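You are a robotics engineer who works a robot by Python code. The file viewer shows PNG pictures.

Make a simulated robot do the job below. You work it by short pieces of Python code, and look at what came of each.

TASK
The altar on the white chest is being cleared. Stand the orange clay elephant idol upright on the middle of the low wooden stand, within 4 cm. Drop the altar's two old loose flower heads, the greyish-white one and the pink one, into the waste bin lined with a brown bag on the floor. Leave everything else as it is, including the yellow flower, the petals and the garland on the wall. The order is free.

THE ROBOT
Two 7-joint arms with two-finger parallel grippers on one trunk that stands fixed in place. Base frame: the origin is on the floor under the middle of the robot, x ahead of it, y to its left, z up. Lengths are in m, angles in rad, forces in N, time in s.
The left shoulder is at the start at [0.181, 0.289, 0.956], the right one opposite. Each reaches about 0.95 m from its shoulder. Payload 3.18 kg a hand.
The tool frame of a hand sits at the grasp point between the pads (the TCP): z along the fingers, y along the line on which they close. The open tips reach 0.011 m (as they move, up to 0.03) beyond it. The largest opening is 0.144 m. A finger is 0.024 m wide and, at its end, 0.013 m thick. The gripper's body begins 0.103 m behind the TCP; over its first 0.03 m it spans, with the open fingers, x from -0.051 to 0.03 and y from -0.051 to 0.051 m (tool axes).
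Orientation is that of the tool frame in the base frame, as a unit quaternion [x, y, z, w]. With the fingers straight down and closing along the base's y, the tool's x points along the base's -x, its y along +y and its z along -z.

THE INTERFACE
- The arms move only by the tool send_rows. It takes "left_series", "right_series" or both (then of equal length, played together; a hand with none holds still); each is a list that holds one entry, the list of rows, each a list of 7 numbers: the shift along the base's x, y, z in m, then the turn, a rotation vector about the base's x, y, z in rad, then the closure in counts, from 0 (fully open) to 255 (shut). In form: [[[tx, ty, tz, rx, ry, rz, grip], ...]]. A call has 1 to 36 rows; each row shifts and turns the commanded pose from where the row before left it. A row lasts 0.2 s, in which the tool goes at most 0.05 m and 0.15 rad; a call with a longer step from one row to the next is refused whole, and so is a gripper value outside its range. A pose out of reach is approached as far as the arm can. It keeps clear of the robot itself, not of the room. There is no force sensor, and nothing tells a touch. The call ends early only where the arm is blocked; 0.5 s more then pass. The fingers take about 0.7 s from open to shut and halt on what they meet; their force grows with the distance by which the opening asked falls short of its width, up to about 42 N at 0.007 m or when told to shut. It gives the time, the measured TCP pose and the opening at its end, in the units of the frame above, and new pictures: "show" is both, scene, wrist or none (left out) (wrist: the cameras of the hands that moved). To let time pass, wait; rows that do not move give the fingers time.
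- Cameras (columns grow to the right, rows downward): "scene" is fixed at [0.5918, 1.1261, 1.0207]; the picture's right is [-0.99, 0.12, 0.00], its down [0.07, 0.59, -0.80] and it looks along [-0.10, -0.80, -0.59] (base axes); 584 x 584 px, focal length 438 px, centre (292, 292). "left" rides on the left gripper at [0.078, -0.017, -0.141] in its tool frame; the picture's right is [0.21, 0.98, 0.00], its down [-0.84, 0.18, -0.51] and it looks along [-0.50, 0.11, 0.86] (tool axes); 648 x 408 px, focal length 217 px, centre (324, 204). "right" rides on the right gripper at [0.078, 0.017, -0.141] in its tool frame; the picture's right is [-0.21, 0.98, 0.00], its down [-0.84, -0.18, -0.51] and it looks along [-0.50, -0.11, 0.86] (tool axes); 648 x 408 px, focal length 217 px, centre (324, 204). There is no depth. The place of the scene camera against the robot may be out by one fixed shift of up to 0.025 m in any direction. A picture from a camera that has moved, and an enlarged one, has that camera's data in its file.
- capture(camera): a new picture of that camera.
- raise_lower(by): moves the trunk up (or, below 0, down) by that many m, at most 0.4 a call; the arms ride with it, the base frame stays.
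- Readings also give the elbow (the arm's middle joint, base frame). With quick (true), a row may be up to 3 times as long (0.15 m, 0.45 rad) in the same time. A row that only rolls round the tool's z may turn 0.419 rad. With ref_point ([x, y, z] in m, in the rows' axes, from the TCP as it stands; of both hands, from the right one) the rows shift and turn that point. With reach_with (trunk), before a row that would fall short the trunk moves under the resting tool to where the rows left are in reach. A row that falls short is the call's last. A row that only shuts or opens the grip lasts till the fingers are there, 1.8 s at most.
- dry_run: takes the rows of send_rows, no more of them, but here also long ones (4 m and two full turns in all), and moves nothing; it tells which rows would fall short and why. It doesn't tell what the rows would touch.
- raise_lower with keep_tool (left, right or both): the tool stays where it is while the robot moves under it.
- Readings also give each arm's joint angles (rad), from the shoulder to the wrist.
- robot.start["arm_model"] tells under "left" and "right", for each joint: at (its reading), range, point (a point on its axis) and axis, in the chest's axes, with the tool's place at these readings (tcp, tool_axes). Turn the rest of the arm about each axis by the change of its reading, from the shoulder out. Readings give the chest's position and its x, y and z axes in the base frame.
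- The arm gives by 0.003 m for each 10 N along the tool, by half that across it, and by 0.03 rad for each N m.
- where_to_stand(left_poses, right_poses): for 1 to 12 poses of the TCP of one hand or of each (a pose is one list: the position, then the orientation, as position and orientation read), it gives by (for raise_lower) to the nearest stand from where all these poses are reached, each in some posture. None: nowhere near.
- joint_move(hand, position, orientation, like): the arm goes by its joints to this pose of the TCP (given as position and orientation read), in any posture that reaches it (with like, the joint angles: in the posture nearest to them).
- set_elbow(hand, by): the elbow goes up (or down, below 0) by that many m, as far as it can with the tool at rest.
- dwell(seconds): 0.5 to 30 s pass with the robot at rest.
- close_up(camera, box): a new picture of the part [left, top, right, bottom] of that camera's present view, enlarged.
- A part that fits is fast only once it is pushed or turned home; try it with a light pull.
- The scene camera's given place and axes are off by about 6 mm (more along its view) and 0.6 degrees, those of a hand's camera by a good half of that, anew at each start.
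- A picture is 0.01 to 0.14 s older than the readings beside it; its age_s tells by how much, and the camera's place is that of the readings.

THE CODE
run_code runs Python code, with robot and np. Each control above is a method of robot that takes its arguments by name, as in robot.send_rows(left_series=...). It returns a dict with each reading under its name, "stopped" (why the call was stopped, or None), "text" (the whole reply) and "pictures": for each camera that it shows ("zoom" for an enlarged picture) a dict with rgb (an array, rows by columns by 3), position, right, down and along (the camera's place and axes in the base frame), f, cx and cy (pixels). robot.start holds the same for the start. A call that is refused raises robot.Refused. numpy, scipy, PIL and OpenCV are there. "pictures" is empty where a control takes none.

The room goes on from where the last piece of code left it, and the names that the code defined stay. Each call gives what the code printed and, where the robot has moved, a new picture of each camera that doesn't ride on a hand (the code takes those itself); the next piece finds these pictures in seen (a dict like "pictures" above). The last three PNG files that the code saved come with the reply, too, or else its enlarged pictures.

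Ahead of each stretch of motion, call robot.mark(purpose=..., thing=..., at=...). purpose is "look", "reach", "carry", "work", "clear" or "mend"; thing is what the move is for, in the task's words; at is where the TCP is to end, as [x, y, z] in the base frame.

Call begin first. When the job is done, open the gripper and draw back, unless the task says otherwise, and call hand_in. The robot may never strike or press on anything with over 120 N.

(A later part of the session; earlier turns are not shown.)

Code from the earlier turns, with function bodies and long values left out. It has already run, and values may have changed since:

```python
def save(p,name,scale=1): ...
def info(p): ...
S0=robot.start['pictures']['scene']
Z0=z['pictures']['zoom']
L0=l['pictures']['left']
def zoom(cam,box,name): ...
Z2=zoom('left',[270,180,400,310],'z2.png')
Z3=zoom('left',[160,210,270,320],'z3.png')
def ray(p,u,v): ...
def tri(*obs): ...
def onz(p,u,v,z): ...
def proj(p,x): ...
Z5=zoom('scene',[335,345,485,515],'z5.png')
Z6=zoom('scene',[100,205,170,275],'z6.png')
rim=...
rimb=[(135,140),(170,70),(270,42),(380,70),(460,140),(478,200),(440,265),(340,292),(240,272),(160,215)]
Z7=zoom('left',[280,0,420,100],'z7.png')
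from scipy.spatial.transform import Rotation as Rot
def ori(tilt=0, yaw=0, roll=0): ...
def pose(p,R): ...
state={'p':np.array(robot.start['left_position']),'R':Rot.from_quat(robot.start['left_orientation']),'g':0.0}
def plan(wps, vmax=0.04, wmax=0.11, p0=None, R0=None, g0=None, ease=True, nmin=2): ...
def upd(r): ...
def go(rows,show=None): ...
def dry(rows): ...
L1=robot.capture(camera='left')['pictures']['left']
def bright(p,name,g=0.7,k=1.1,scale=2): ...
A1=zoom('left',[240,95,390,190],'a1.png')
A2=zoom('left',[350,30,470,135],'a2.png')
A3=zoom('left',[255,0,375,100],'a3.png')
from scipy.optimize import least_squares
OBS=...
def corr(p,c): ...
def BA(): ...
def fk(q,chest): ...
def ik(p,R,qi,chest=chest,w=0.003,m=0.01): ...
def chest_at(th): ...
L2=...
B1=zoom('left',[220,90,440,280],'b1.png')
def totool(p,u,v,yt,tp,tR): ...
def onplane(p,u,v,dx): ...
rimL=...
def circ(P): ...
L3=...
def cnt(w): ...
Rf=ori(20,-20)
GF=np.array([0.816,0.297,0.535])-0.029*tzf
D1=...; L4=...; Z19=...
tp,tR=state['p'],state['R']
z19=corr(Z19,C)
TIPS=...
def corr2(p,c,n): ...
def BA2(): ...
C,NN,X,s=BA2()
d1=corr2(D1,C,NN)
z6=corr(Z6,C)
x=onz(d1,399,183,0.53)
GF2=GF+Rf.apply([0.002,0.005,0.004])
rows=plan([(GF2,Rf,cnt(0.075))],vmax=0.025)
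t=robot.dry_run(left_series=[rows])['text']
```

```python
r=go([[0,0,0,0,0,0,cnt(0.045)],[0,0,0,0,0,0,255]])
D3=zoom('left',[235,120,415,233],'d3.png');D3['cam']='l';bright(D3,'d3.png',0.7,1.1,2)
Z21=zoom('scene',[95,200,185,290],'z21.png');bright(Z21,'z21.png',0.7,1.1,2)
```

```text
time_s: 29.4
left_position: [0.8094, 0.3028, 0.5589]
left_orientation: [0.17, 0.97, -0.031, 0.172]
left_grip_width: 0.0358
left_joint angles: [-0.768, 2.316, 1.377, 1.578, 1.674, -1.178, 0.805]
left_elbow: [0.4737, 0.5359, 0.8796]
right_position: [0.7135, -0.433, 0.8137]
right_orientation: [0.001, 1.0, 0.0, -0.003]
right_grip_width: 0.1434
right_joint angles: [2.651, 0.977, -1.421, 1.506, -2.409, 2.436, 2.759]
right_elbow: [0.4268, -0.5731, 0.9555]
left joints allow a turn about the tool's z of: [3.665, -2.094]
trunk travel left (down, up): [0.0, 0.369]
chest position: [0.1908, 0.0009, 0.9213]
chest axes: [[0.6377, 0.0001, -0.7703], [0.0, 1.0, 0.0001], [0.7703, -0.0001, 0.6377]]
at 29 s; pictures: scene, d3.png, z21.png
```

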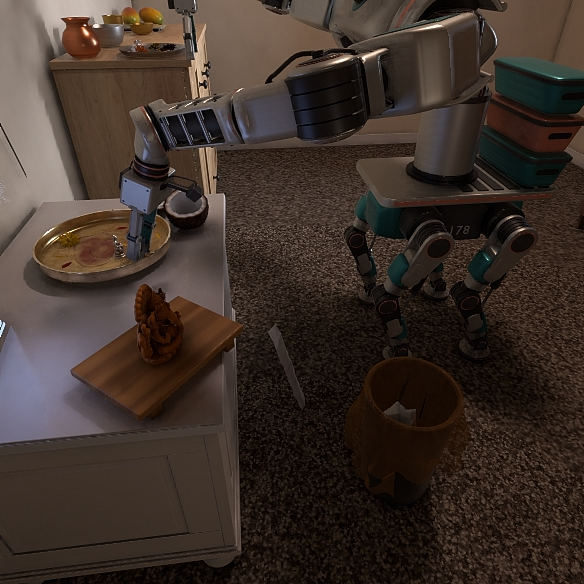

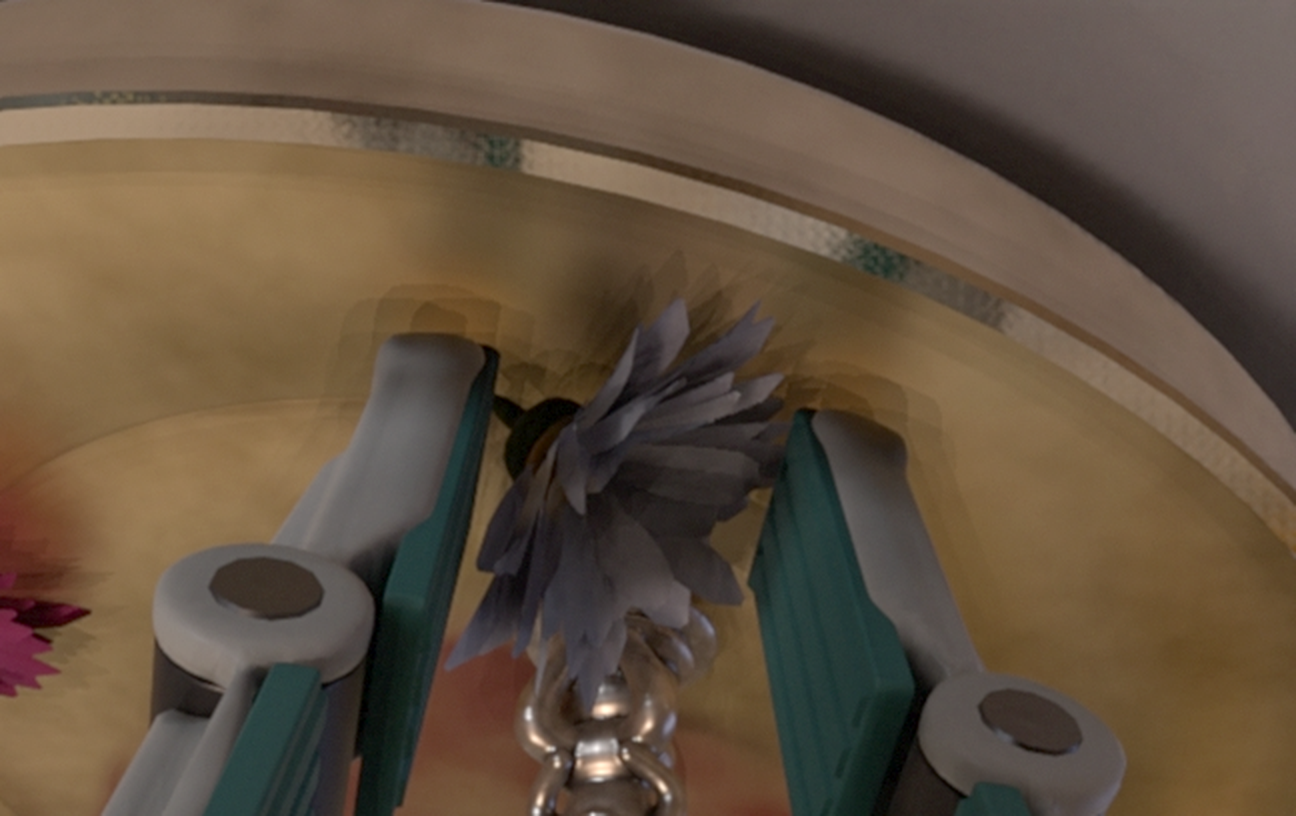

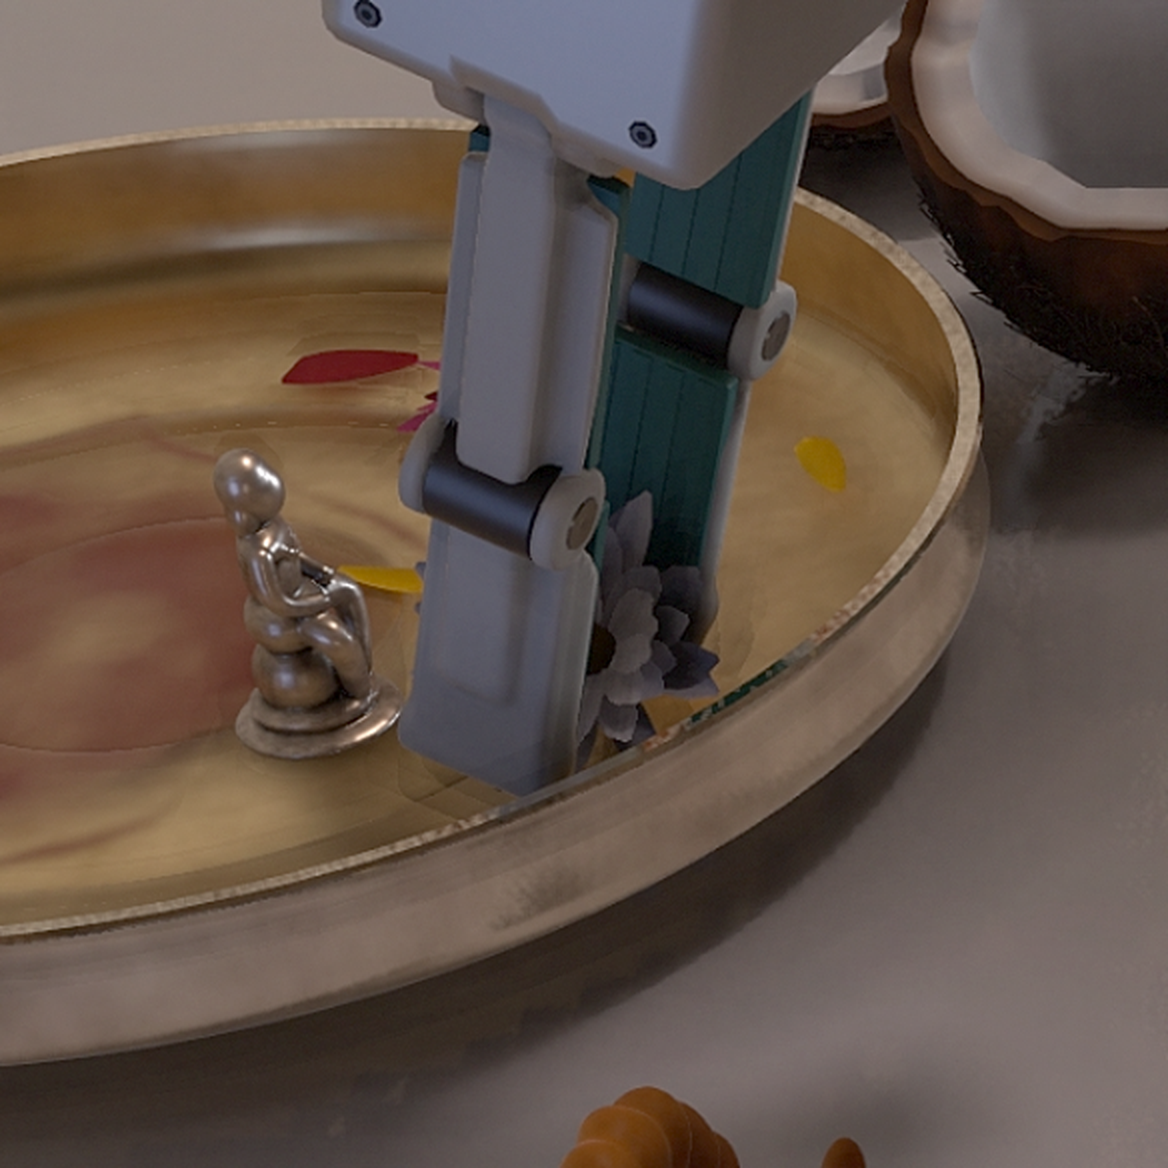

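```python
BIN=np.array([0.255,0.528,0.37])
robot.mark(purpose='carry',thing='greyish-white flower head',at=BIN.tolist())
Rc=state['R']
r=go(plan([(state['p']+[-0.012,0.004,0.07],Rc,255)],vmax=0.03))
D4=zoom('left',[235,120,415,233],'d4.png');bright(D4,'d4.png',0.7,1.1,2)
Rb=ori(0,-20)
rowsb=plan([((0.66,0.37,0.645),ori(15,-20),255),((0.42,0.48,0.58),ori(6,-20),255),((0.275,0.524,0.45),Rb,255),(BIN,Rb,255)],vmax=0.045)
dry(rowsb)
print('foot',onz(corr(S0,C),396,354,0.01))
```

```text
time_s: 30.9
left_position: [0.7969, 0.3078, 0.6265]
left_orientation: [0.17, 0.97, -0.032, 0.171]
left_grip_width: 0.0347
left_joint angles: [-0.639, 2.26, 1.381, 1.67, 1.792, -1.3, 0.852]
left_elbow: [0.4578, 0.549, 0.9135]
right_position: [0.7149, -0.4342, 0.8138]
right_orientation: [0.001, 1.0, 0.0, -0.003]
right_grip_width: 0.1434
right_joint angles: [2.649, 0.977, -1.421, 1.506, -2.409, 2.436, 2.759]
right_elbow: [0.4268, -0.5731, 0.9555]
left joints allow a turn about the tool's z of: [3.84, -2.094]
trunk travel left (down, up): [0.0, 0.369]
chest position: [0.1909, 0.001, 0.9214]
chest axes: [[0.638, 0.0, -0.7701], [0.0, 1.0, 0.0], [0.7701, 0.0, 0.638]]
18 every row is in reach
foot [0.1176 0.1467 0.01  ]
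at 31 s; pictures: scene, d4.png
```

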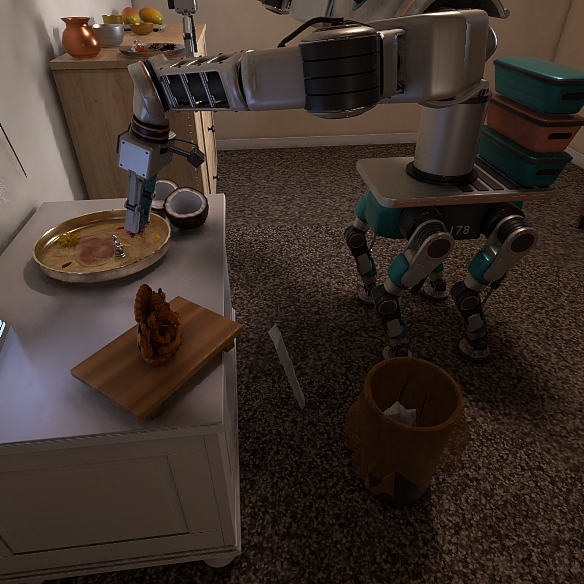

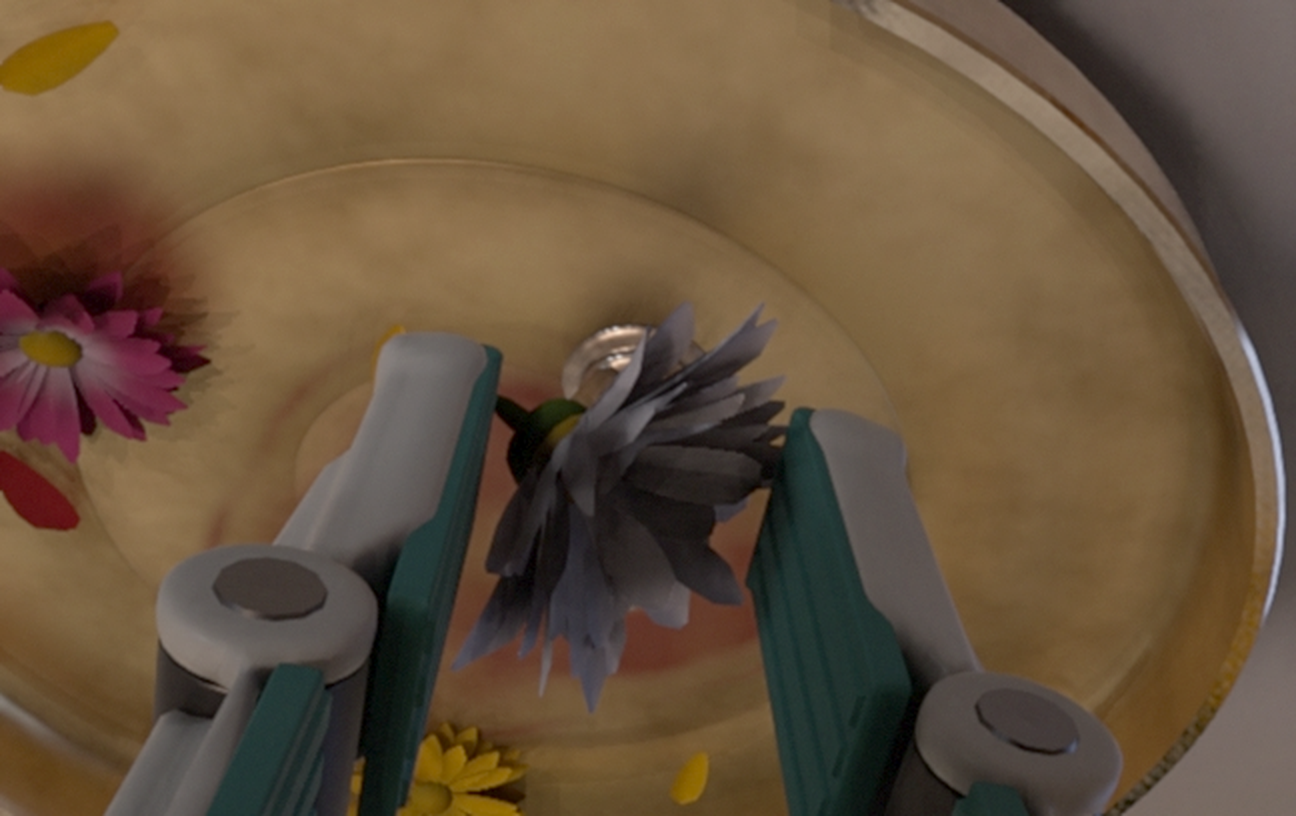

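```python
r=go(rowsb)
L5=robot.capture(camera='left')['pictures']['left'];L5['cam']='l';bright(L5,'l5.png',0.6,1.15,2)
Z22=zoom('scene',[320,290,520,490],'z22.png');Z22['cam']='s';bright(Z22,'z22.png',0.55,1.2,2)
```

```text
time_s: 35.0
left_position: [0.2554, 0.5283, 0.3697]
left_orientation: [0.173, 0.985, 0.002, 0.002]
left_grip_width: 0.0347
left_joint angles: [-0.449, 0.873, 0.426, 2.175, 1.086, -1.147, 0.23]
left_elbow: [-0.0048, 0.5783, 0.8244]
right_position: [0.7148, -0.4342, 0.8141]
right_orientation: [0.001, 1.0, 0.0, -0.003]
right_grip_width: 0.1434
right_joint angles: [2.602, 0.976, -1.407, 1.503, -2.412, 2.423, 2.766]
right_elbow: [0.4281, -0.5729, 0.9576]
left joints allow a turn about the tool's z of: [3.665, -3.142]
trunk travel left (down, up): [0.0, 0.369]
chest position: [0.1895, -0.0, 0.9275]
chest axes: [[0.6565, 0.0, -0.7543], [0.0, 1.0, 0.0], [0.7543, 0.0, 0.6565]]
at 35 s; pictures: scene, l5.png, z22.png
```

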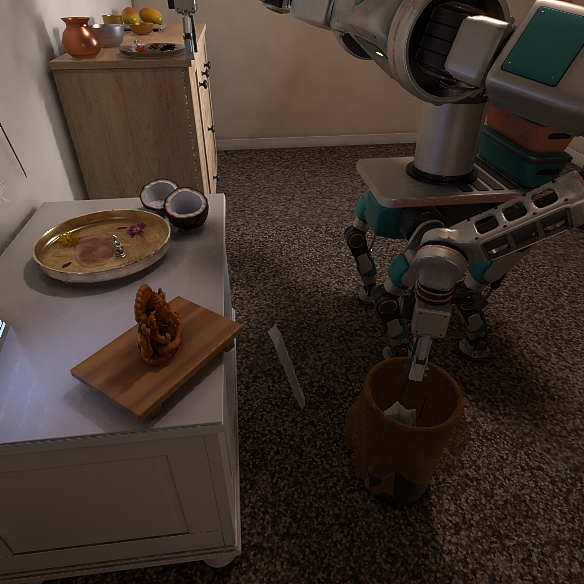

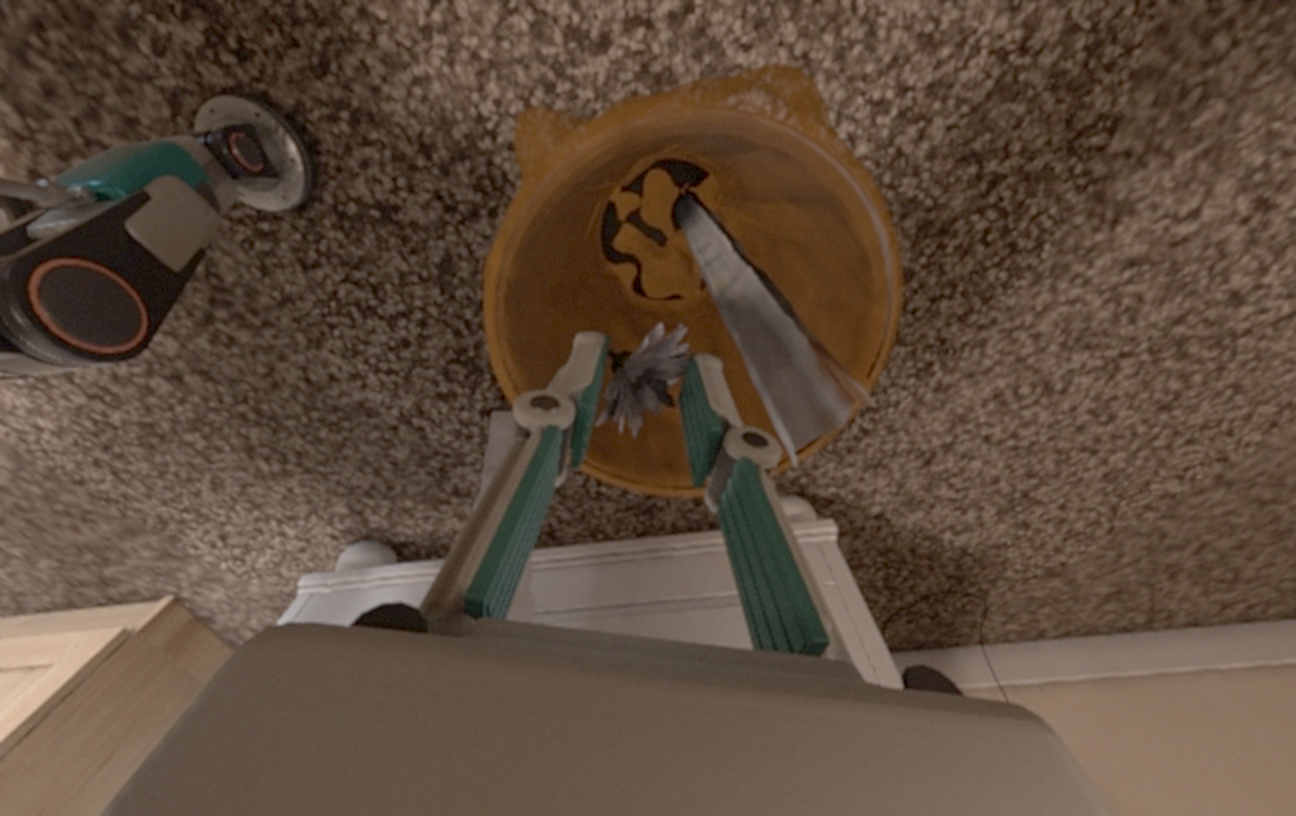

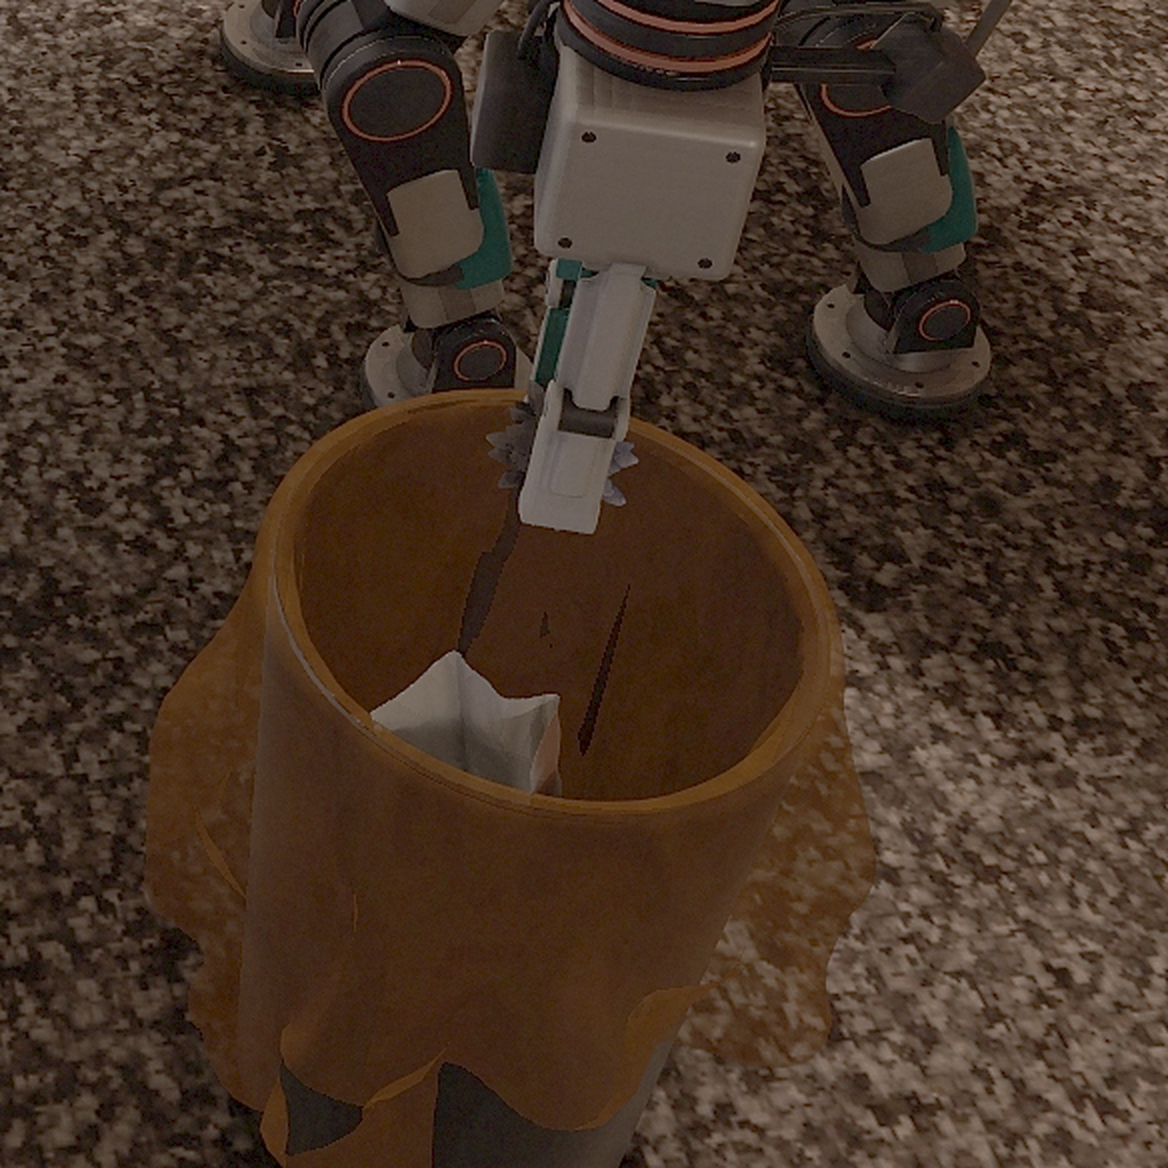

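```python
l5=corr(L5,C);z5=corr(Z5,C)
rim5=[(486,290),(515,195),(600,122),(690,100),(790,120),(870,190),(902,270),(880,370),(690,495),(510,395)]
for z in (0.28,0.29,0.30,0.31):
    print(z,circ(np.array([onz(l5,u/2,v/2,z) for u,v in rim5])),circ(np.array([onz(z5,*uv,z) for uv in rimb])))
c5,R5,_=circ(np.array([onz(l5,u/2,v/2,0.30) for u,v in rim5]))
print('offset',state['p'][:2]-c5)
if np.linalg.norm(state['p'][:2]-c5)<0.035:
    robot.mark(purpose='clear',thing='greyish-white flower head',at=state['p'].tolist())
    r=go([[0,0,0,0,0,0,cnt(0.068)]])
    L6=robot.capture(camera='left')['pictures']['left'];bright(L6,'l6.png',0.6,1.15,2)
    D6=zoom('left',[270,60,410,170],'d6.png');bright(D6,'d6.png',0.6,1.15,2)
```

```text
0.28 (array([0.2739, 0.55  ]), np.float64(0.11398097820461794), np.float64(0.0010866213296305653)) (array([0.2404, 0.526 ]), np.float64(0.10569619300098264), np.float64(0.0018882390486107856))
0.29 (array([0.2696, 0.5495]), np.float64(0.10903817547833076), np.float64(0.0010394998278226454)) (array([0.2451, 0.5342]), np.float64(0.10427645781244337), np.float64(0.0018628757943102807))
0.3 (array([0.2654, 0.5489]), np.float64(0.10409537275204803), np.float64(0.0009923783260147037)) (array([0.2498, 0.5424]), np.float64(0.10285672262390987), np.float64(0.0018375125400097467))
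0.31 (array([0.2612, 0.5484]), np.float64(0.09915257002575446), np.float64(0.0009452568242067811)) (array([0.2544, 0.5507]), np.float64(0.10143698743537417), np.float64(0.001812149285709215))
offset [-0.01   -0.0206]
time_s: 35.8
left_position: [0.2554, 0.5283, 0.3696]
left_orientation: [0.173, 0.985, 0.002, 0.002]
left_grip_width: 0.0685
left_joint angles: [-0.449, 0.873, 0.426, 2.175, 1.086, -1.147, 0.23]
left_elbow: [-0.0048, 0.5783, 0.8244]
right_position: [0.7148, -0.4342, 0.8139]
right_orientation: [0.001, 1.0, 0.0, -0.003]
right_grip_width: 0.1434
right_joint angles: [2.602, 0.976, -1.407, 1.503, -2.412, 2.423, 2.766]
right_elbow: [0.4272, -0.5734, 0.9581]
left joints allow a turn about the tool's z of: [3.665, -3.142]
trunk travel left (down, up): [-0.007, 0.362]
chest position: [0.1895, -0.0, 0.9274]
chest axes: [[0.6565, 0.0, -0.7544], [0.0, 1.0, 0.0], [0.7544, 0.0, 0.6565]]
at 37 s; pictures: scene, l6.png, d6.png
```

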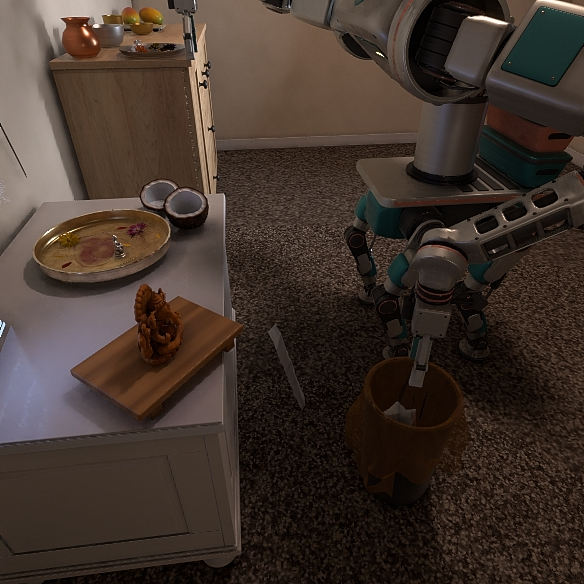

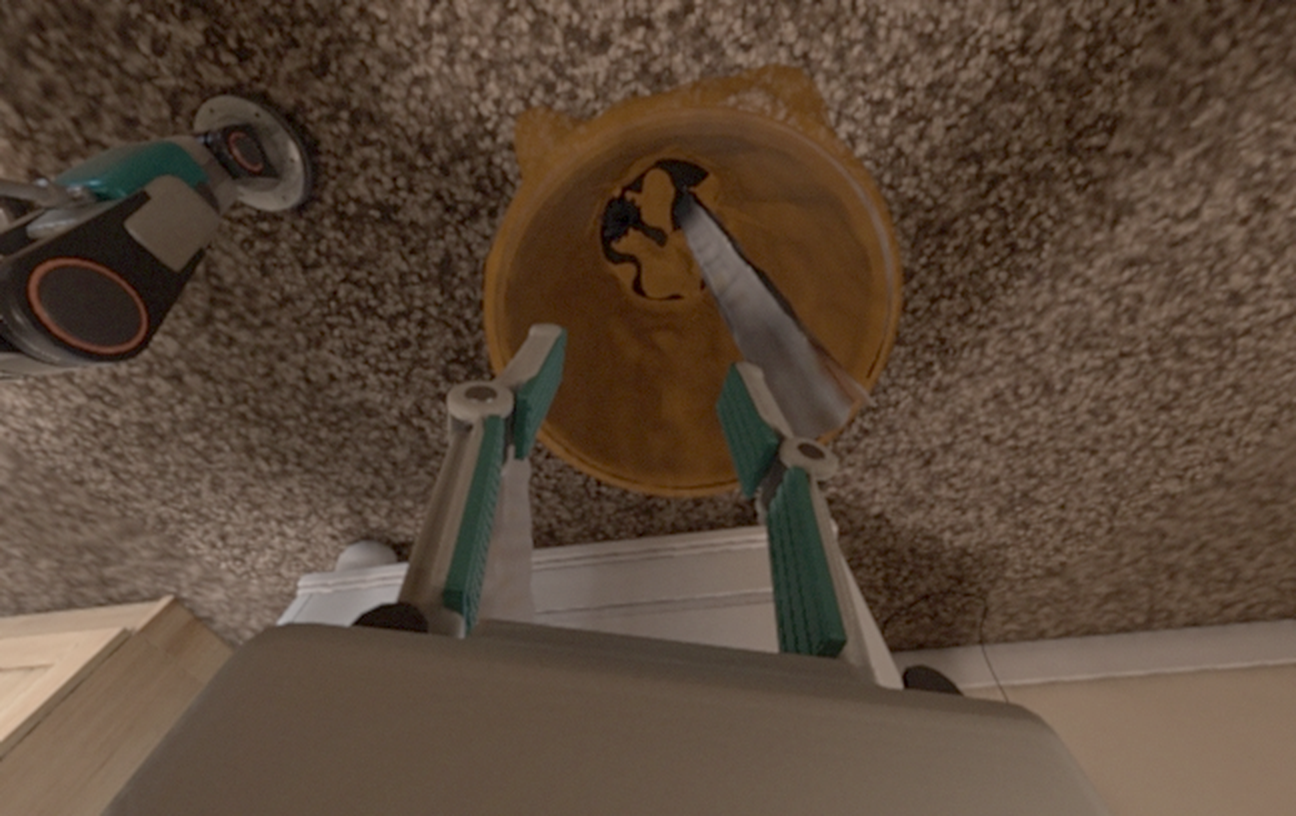

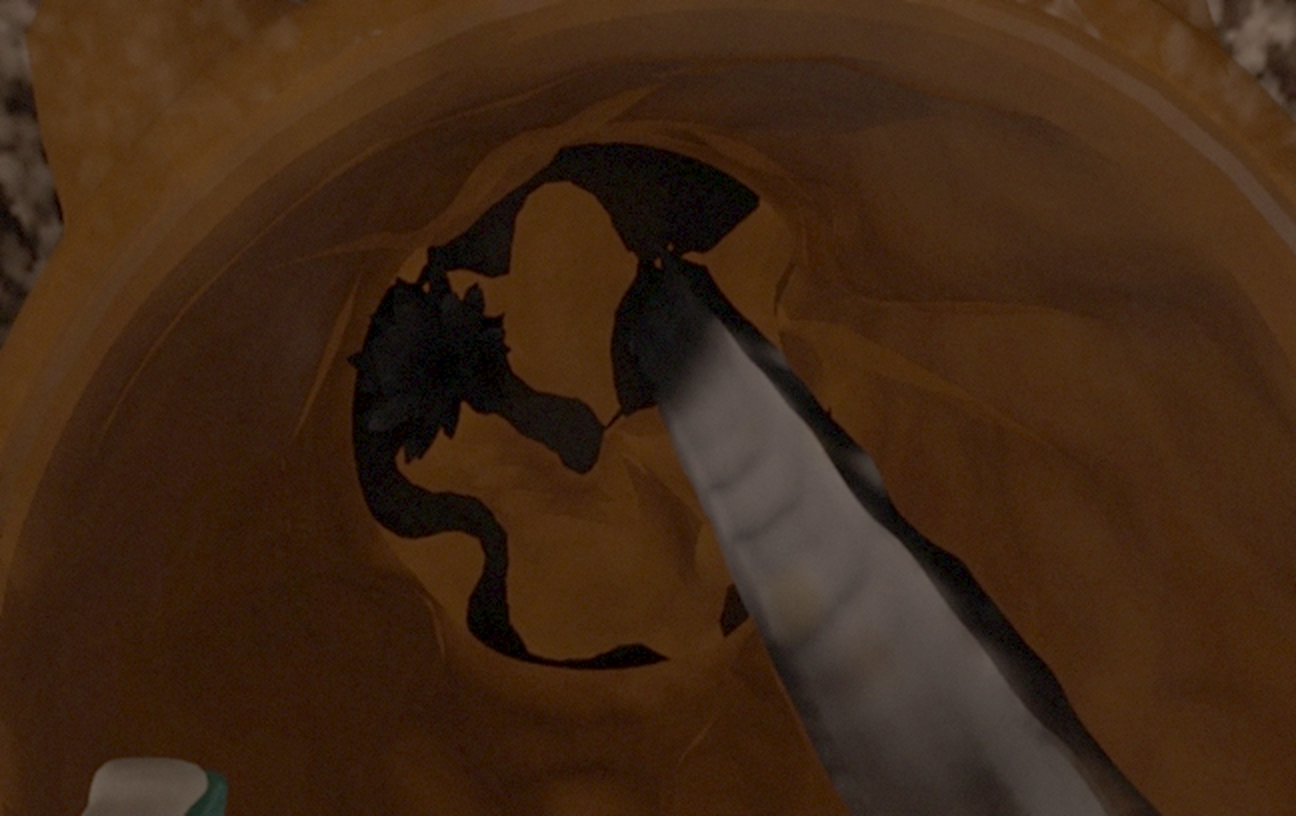

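```python
Z23=zoom('scene',[116,212,156,252],'z23.png');Z23['cam']='s';bright(Z23,'z23.png',0.65,1.15,2)
a3=corr2(A3,C,NN);d1=corr2(D1,C,NN);l1=corr2(L1,C,NN);z0=corr(Z0,C);l4=corr2(L4,C,NN);z23=corr(Z23,C)
rim4=[(398,340),(415,285),(480,238),(580,225),(680,243),(760,290),(800,350),(811,385),(650,502),(560,491)]
for z in (0.546,0.548,0.55,0.552):
    print(z,*[np.r_[c_,R_] for c_,R_,_ in (circ(np.array([onz(z0,*uv,z) for uv in rim])),circ(np.array([onz(l1,u/2,v/2,z) for u,v in rimL])),circ(np.array([onz(l4,u/2,v/2,z) for u,v in rim4])))])
PC=np.array([0.891,0.257])
print('inner top edge',[np.linalg.norm(onz(a3,u/2,v/2,0.549)[:2]-PC).round(4) for u,v in [(15,680),(50,460),(130,300),(260,155),(400,50)]])
print('floor edge',[np.linalg.norm(onz(a3,u/2,v/2,0.524)[:2]-PC).round(4) for u,v in [(100,560),(105,700),(150,400),(260,200)]])
for n,a,b in [('tipA',(342,437),(0,0))]: pass
for z in (0.532,0.538,0.544):
    P=np.array([onz(a3,u/2,v/2,z) for u,v in [(342,437),(735,563),(495,307),(487,668),(565,667),(350,403),(710,424),(405,590),(668,638),(387,348)]]);print(z,circ(P))
for n,a,b in [('far top',(487,668),(78,573)),('far top2',(565,667),(115,580)),('-y tip',(342,437),(0,487)),('-y-x',(387,348),(25,412)),('+y-x',(710,424),(193,428))]:
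    x,e=tri((a3,a[0]/2,a[1]/2),(d1,b[0]/2,b[1]/2));print(n,x,np.linalg.norm(e[0]).round(4),proj(z23,x)*2)
```

```text
0.546 [0.8944 0.2507 0.1412] [0.895  0.2587 0.143 ] [0.8955 0.2562 0.1422]
0.548 [0.8931 0.2545 0.1406] [0.8931 0.2583 0.1417] [0.8932 0.257  0.1408]
0.55 [0.8918 0.2582 0.14  ] [0.8912 0.2579 0.1405] [0.8908 0.2579 0.1394]
0.552 [0.8906 0.2619 0.1394] [0.8893 0.2576 0.1392] [0.8885 0.2587 0.138 ]
inner top edge [np.float64(0.1377), np.float64(0.1371), np.float64(0.1364), np.float64(0.1355), np.float64(0.1351)]
floor edge [np.float64(0.1323), np.float64(0.1327), np.float64(0.1296), np.float64(0.1289)]
0.532 (array([0.8368, 0.192 ]), np.float64(0.025708553932843905), np.float64(0.0012419345334679455))
0.538 (array([0.8329, 0.1927]), np.float64(0.02506753552392353), np.float64(0.0012109680737951412))
0.544 (array([0.829 , 0.1933]), np.float64(0.02442651711502785), np.float64(0.0011800016141222307))
far top [0.8415 0.1886 0.5534] 0.0043 [517.6516 252.871 ]
far top2 [0.8363 0.1996 0.5591] 0.0026 [545.9588 247.7659]
-y tip [0.8374 0.164  0.5266] 0.0008 [688.6151 406.9573]
-y-x [0.832  0.1671 0.5121] 0.0017 [783.3644 578.1447]
+y-x [0.8198 0.2131 0.5348] 0.0001 [795.0927 595.6282]
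at 37 s; pictures: z23.png
```

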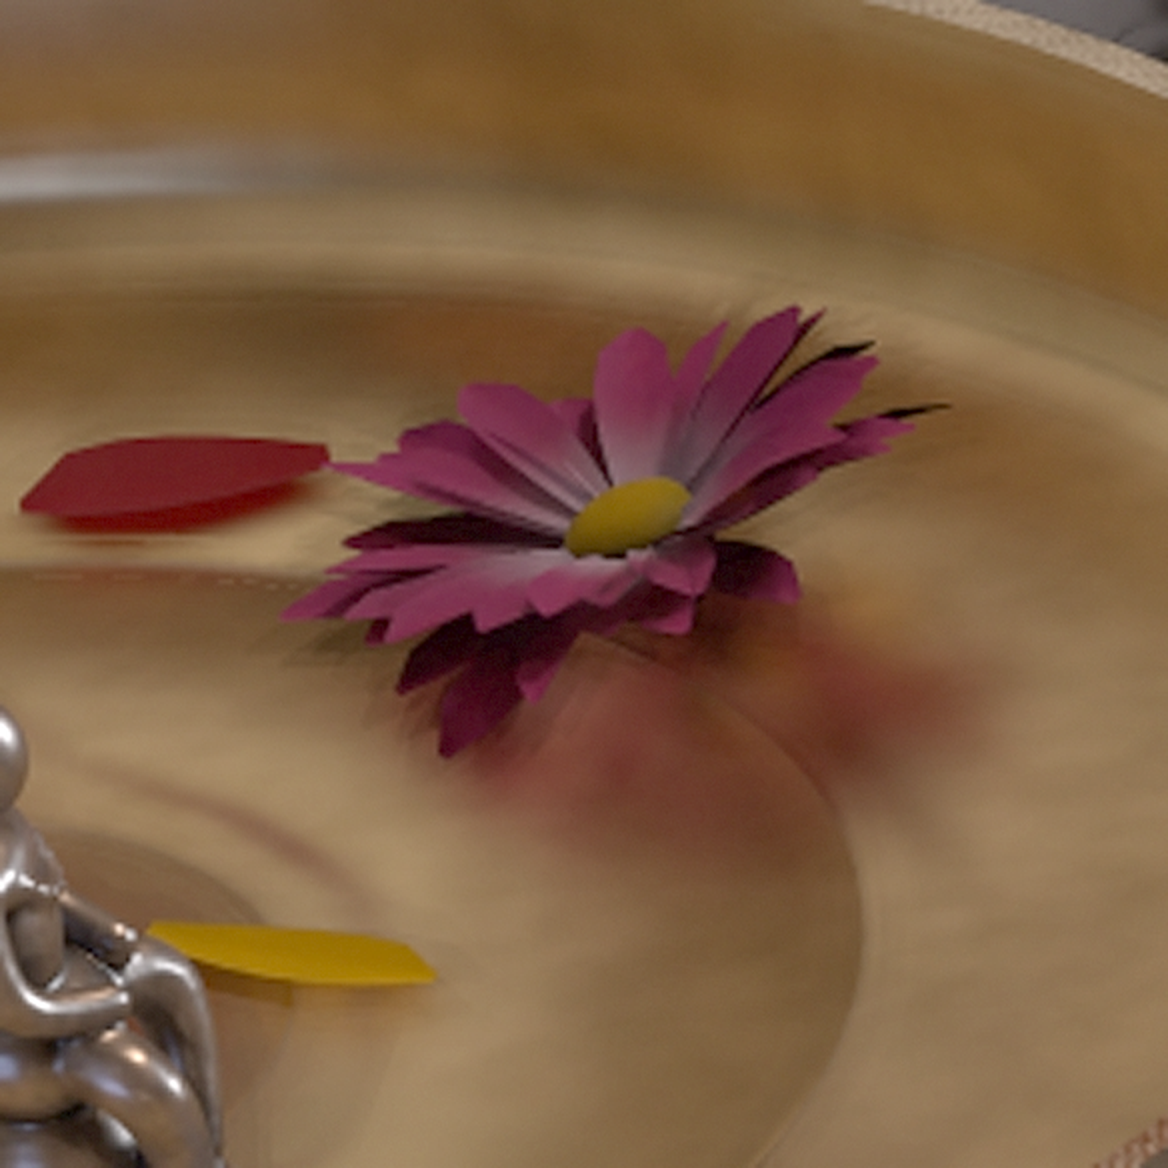

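```python
tA=[(342,437),(350,403),(387,348),(495,307),(562,346),(710,424),(728,494),(735,563),(697,603),(668,638),(628,657),(565,667),(487,668),(435,615),(405,590),(368,500)]
tS=[(330,466),(283,618),(328,572),(343,543),(400,692),(447,756),(530,698),(690,632),(800,600),(914,427),(948,407),(873,343),(825,311),(797,307),(727,322),(635,330),(465,390),(405,435),(345,617),(385,641)]
for a in tA:
    best=[]
    for b in tS:
        x,e=tri((a3,a[0]/2,a[1]/2),(z23,b[0]/2,b[1]/2))
        rr=np.linalg.norm(x-X['pink'])
        if 0.018<rr<0.036 and x[2]>0.52: best.append((round(float(np.linalg.norm(e[0])),4),b,np.round(x,4).tolist()))
    print(a,sorted(best)[:2])
```

```text
(342, 437) [(0.0002, (727, 322), [0.8325, 0.166, 0.5352]), (0.0023, (797, 307), [0.8281, 0.167, 0.538])]
(350, 403) [(0.0004, (797, 307), [0.8265, 0.1676, 0.5372]), (0.0014, (825, 311), [0.8251, 0.1678, 0.5374])]
(387, 348) [(0.0001, (873, 343), [0.8198, 0.172, 0.5357]), (0.002, (825, 311), [0.8212, 0.172, 0.5376])]
(495, 307) [(0.0, (948, 407), [0.8117, 0.1852, 0.5364]), (0.0008, (914, 427), [0.8141, 0.1848, 0.5341])]
(562, 346) [(0.0, (914, 427), [0.8126, 0.194, 0.5392]), (0.0008, (948, 407), [0.8103, 0.1943, 0.5415])]
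(710, 424) [(0.0002, (800, 600), [0.8196, 0.2131, 0.5345]), (0.003, (690, 632), [0.8259, 0.2128, 0.5302])]
(728, 494) [(0.0004, (690, 632), [0.8277, 0.2169, 0.5342]), (0.0034, (800, 600), [0.8213, 0.2171, 0.5385])]
(735, 563) [(0.0001, (530, 698), [0.8398, 0.2195, 0.5301]), (0.0018, (447, 756), [0.8457, 0.2194, 0.5243])]
(697, 603) [(0.0013, (447, 756), [0.8494, 0.2152, 0.5239]), (0.0014, (400, 692), [0.8497, 0.2151, 0.5281])]
(668, 638) [(0.0001, (385, 641), [0.8519, 0.2119, 0.5318]), (0.0014, (400, 692), [0.8528, 0.212, 0.5281])]
(628, 657) [(0.0002, (345, 617), [0.8562, 0.2066, 0.5314]), (0.0003, (465, 390), [0.8425, 0.2075, 0.5509])]
(565, 667) [(0.0002, (283, 618), [0.8637, 0.1972, 0.5266]), (0.0005, (405, 435), [0.8509, 0.1987, 0.5433])]
(487, 668) [(0.0005, (330, 466), [0.8606, 0.1866, 0.5346]), (0.0021, (283, 618), [0.8687, 0.1852, 0.5214])]
(435, 615) [(0.0001, (405, 435), [0.8562, 0.1784, 0.5326]), (0.0002, (343, 543), [0.8636, 0.1767, 0.5223])]
(405, 590) [(0.0002, (465, 390), [0.852, 0.1744, 0.5344]), (0.0009, (405, 435), [0.857, 0.1732, 0.5293])]
(368, 500) [(0.0002, (635, 330), [0.8389, 0.1697, 0.5367]), (0.0031, (727, 322), [0.8336, 0.1708, 0.5394])]
at 37 s; pictures: none, as the robot has not moved
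```

```python
D3p=corr(D3,C);tp3=np.array([0.8094,0.3028,0.5589]);tR3=Rot.from_quat([0.17,0.97,-0.031,0.172])
for uv,xx in [((498,348),0.0117),((795,409),0.0117),((749,580),-0.0117)]:
    o,d=ray(D3p,uv[0]/2,uv[1]/2);o=tR3.inv().apply(o-tp3);d=tR3.inv().apply(d);print('tip',o+d*(xx-o[0])/d[0])
PC=np.array([0.8915,0.2578]);FC=np.array([0.8375,0.192])
def pinkpose(t,y,w=0.066):
    R_=ori(t,y);fw=Rot.from_euler('z',y,degrees=True).apply([1,0,0]);cl=R_.apply([0,1,0])
    K=np.r_[FC,0.5262]-0.006*fw+0.002*cl
    T=K-R_.apply([0.012,0,0.0255])
    cs=[T+R_.apply([xx,-w/2-0.013,zz]) for xx in (0.012,-0.012) for zz in (0.024,0.01)]
    return T,R_,[(round(float(np.linalg.norm(c[:2]-PC)),4),round(float(c[2]),3)) for c in cs]
for t,y in [(22,-75),(25,-75),(25,-80),(30,-80),(30,-85)]:
    T,R_,cl=pinkpose(t,y);print(t,y,T,cl)
    pre=T+np.array([0,0,0.03])-0.045*R_.apply([0,0,1])
    rows=plan([((0.30,0.51,0.50),ori(3,-25),cnt(0.068)),((0.48,0.42,0.64),ori(10,-42),cnt(0.068)),((0.72,0.29,0.67),ori(t-3,y+8),cnt(0.068)),(pre,R_,cnt(0.068))],vmax=0.047)
    rows2=plan([(T,R_,cnt(0.068))],p0=pre,R0=R_,vmax=0.025)
    print(len(rows),robot.dry_run(left_series=[rows+rows2])['text'])
```

```text
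tip [ 0.0117 -0.0178  0.0244]
tip [0.0117 0.0163 0.0238]
tip [-0.0117  0.0169  0.0251]
22 -75 [0.8383 0.1968 0.5543] [(0.1211, 0.528), (0.1193, 0.541), (0.1307, 0.537), (0.1281, 0.55)]
20 left hand would fall short: row 6, 7, 8 (row 6: joint 4 at its end (1 is at the shoulder); short by 0.034 m and 0.035 rad; another posture of the arm reaches the last pose; with reach_with the robot looks for a place from which the rows are in reach)
25 -75 [0.8379 0.1982 0.5544] [(0.1211, 0.528), (0.1191, 0.54), (0.1304, 0.538), (0.1275, 0.55)]
20 left hand would fall short: row 6, 7, 8 (row 6: joint 4 at its end (1 is at the shoulder); short by 0.034 m and 0.035 rad; another posture of the arm reaches the last pose; with reach_with the robot looks for a place from which the rows are in reach)
25 -80 [0.8384 0.1982 0.5544] [(0.1191, 0.528), (0.1168, 0.54), (0.1295, 0.538), (0.1264, 0.55)]
20 left hand would fall short: row 6, 7, 8 (row 6: joint 4 at its end (1 is at the shoulder); short by 0.034 m and 0.035 rad; another posture of the arm reaches the last pose; with reach_with the robot looks for a place from which the rows are in reach)
30 -80 [0.838  0.2006 0.5543] [(0.119, 0.527), (0.1163, 0.54), (0.1289, 0.539), (0.1253, 0.552)]
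20 left hand would fall short: row 6, 7, 8 (row 6: joint 4 at its end (1 is at the shoulder); short by 0.034 m and 0.035 rad; another posture of the arm reaches the last pose; with reach_with the robot looks for a place from which the rows are in reach)
30 -85 [0.8388 0.2005 0.5543] [(0.1168, 0.527), (0.1137, 0.54), (0.1278, 0.539), (0.1238, 0.552)]
20 left hand would fall short: row 6, 7, 8 (row 6: joint 4 at its end (1 is at the shoulder); short by 0.035 m and 0.052 rad; another posture of the arm reaches the last pose; with reach_with the robot looks for a place from which the rows are in reach)
at 37 s; pictures: scene
```

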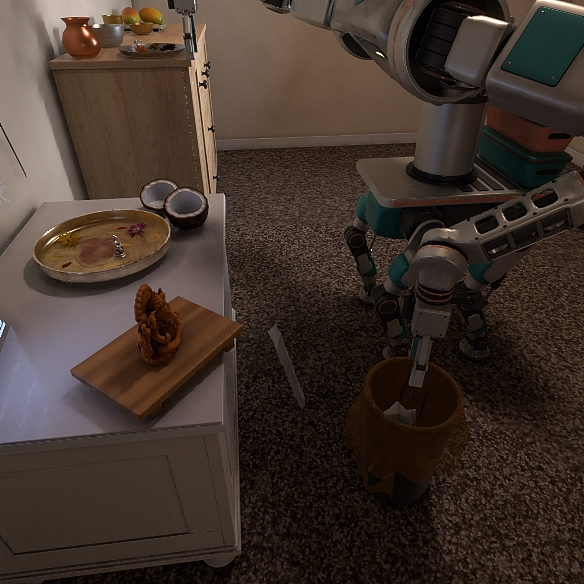

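```python
Rp=ori(25,-80);fw=Rot.from_euler('z',-80,degrees=True).apply([1,0,0]);cl=Rp.apply([0,1,0])
K=np.r_[FC,0.5262]-0.006*fw+0.002*cl;T=K-Rp.apply([0.012,0,0.024]);print(T)
pre=T+np.array([0,0,0.02])-0.055*Rp.apply([0,0,1]);g68=cnt(0.068)
rows=plan([((0.30,0.525,0.455),ori(2,-24),g68),((0.50,0.47,0.59),ori(10,-42),g68),((0.72,0.32,0.66),ori(21,-70),g68),(pre,Rp,g68)],vmax=0.047)
rows2=plan([(T,Rp,g68)],p0=pre,R0=Rp,vmax=0.025)
t=robot.dry_run(left_series=[rows+rows2])['text'];print(len(rows),t)
print(np.round(state['p']+np.cumsum(np.array(rows)[:,:3],0),3))
if 'every row' in t:
    robot.mark(purpose='reach',thing='pink flower head',at=T.tolist())
    r=go(rows)
    L7=robot.capture(camera='left')['pictures']['left'];L7['cam']='l';bright(L7,'l7.png',0.7,1.1,2)
    u,v=proj(L7,X['pink'])
    E1=zoom('left',[int(u-90),int(v-50),int(u+90),int(v+63)],'e1.png');E1['cam']='l';bright(E1,'e1.png',0.7,1.1,2)
```

```text
[0.8386 0.1975 0.553 ]
19 every row is in reach
[[0.261 0.528 0.385]
 [0.276 0.527 0.417]
 [0.299 0.525 0.454]
 [0.328 0.521 0.484]
 [0.363 0.513 0.513]
 [0.401 0.503 0.539]
 [0.441 0.491 0.562]
 [0.48  0.477 0.581]
 [0.517 0.463 0.598]
 [0.554 0.443 0.614]
 [0.59  0.42  0.629]
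 [0.627 0.393 0.642]
 [0.663 0.365 0.653]
 [0.698 0.337 0.659]
 [0.732 0.31  0.659]
 [0.766 0.282 0.653]
 [0.799 0.253 0.641]
 [0.823 0.231 0.629]
 [0.835 0.22  0.623]]
time_s: 40.9
left_position: [0.8345, 0.2188, 0.6244]
left_orientation: [0.628, 0.748, -0.138, 0.165]
left_grip_width: 0.0685
left_joint angles: [-0.691, 2.524, 1.405, 1.187, 2.361, -1.346, -0.557]
left_elbow: [0.5203, 0.4758, 0.9015]
right_position: [0.7147, -0.4344, 0.8141]
right_orientation: [0.001, 1.0, 0.0, -0.002]
right_grip_width: 0.1434
right_joint angles: [2.641, 0.977, -1.408, 1.506, -2.419, 2.443, 2.754]
right_elbow: [0.4276, -0.5705, 0.9535]
left joints allow a turn about the tool's z of: [2.618, -3.665]
trunk travel left (down, up): [0.0, 0.369]
chest position: [0.1919, -0.0001, 0.9219]
chest axes: [[0.6388, 0.0, -0.7694], [0.0001, 1.0, 0.0], [0.7694, -0.0001, 0.6388]]
at 41 s; pictures: scene, l7.png, e1.png
```

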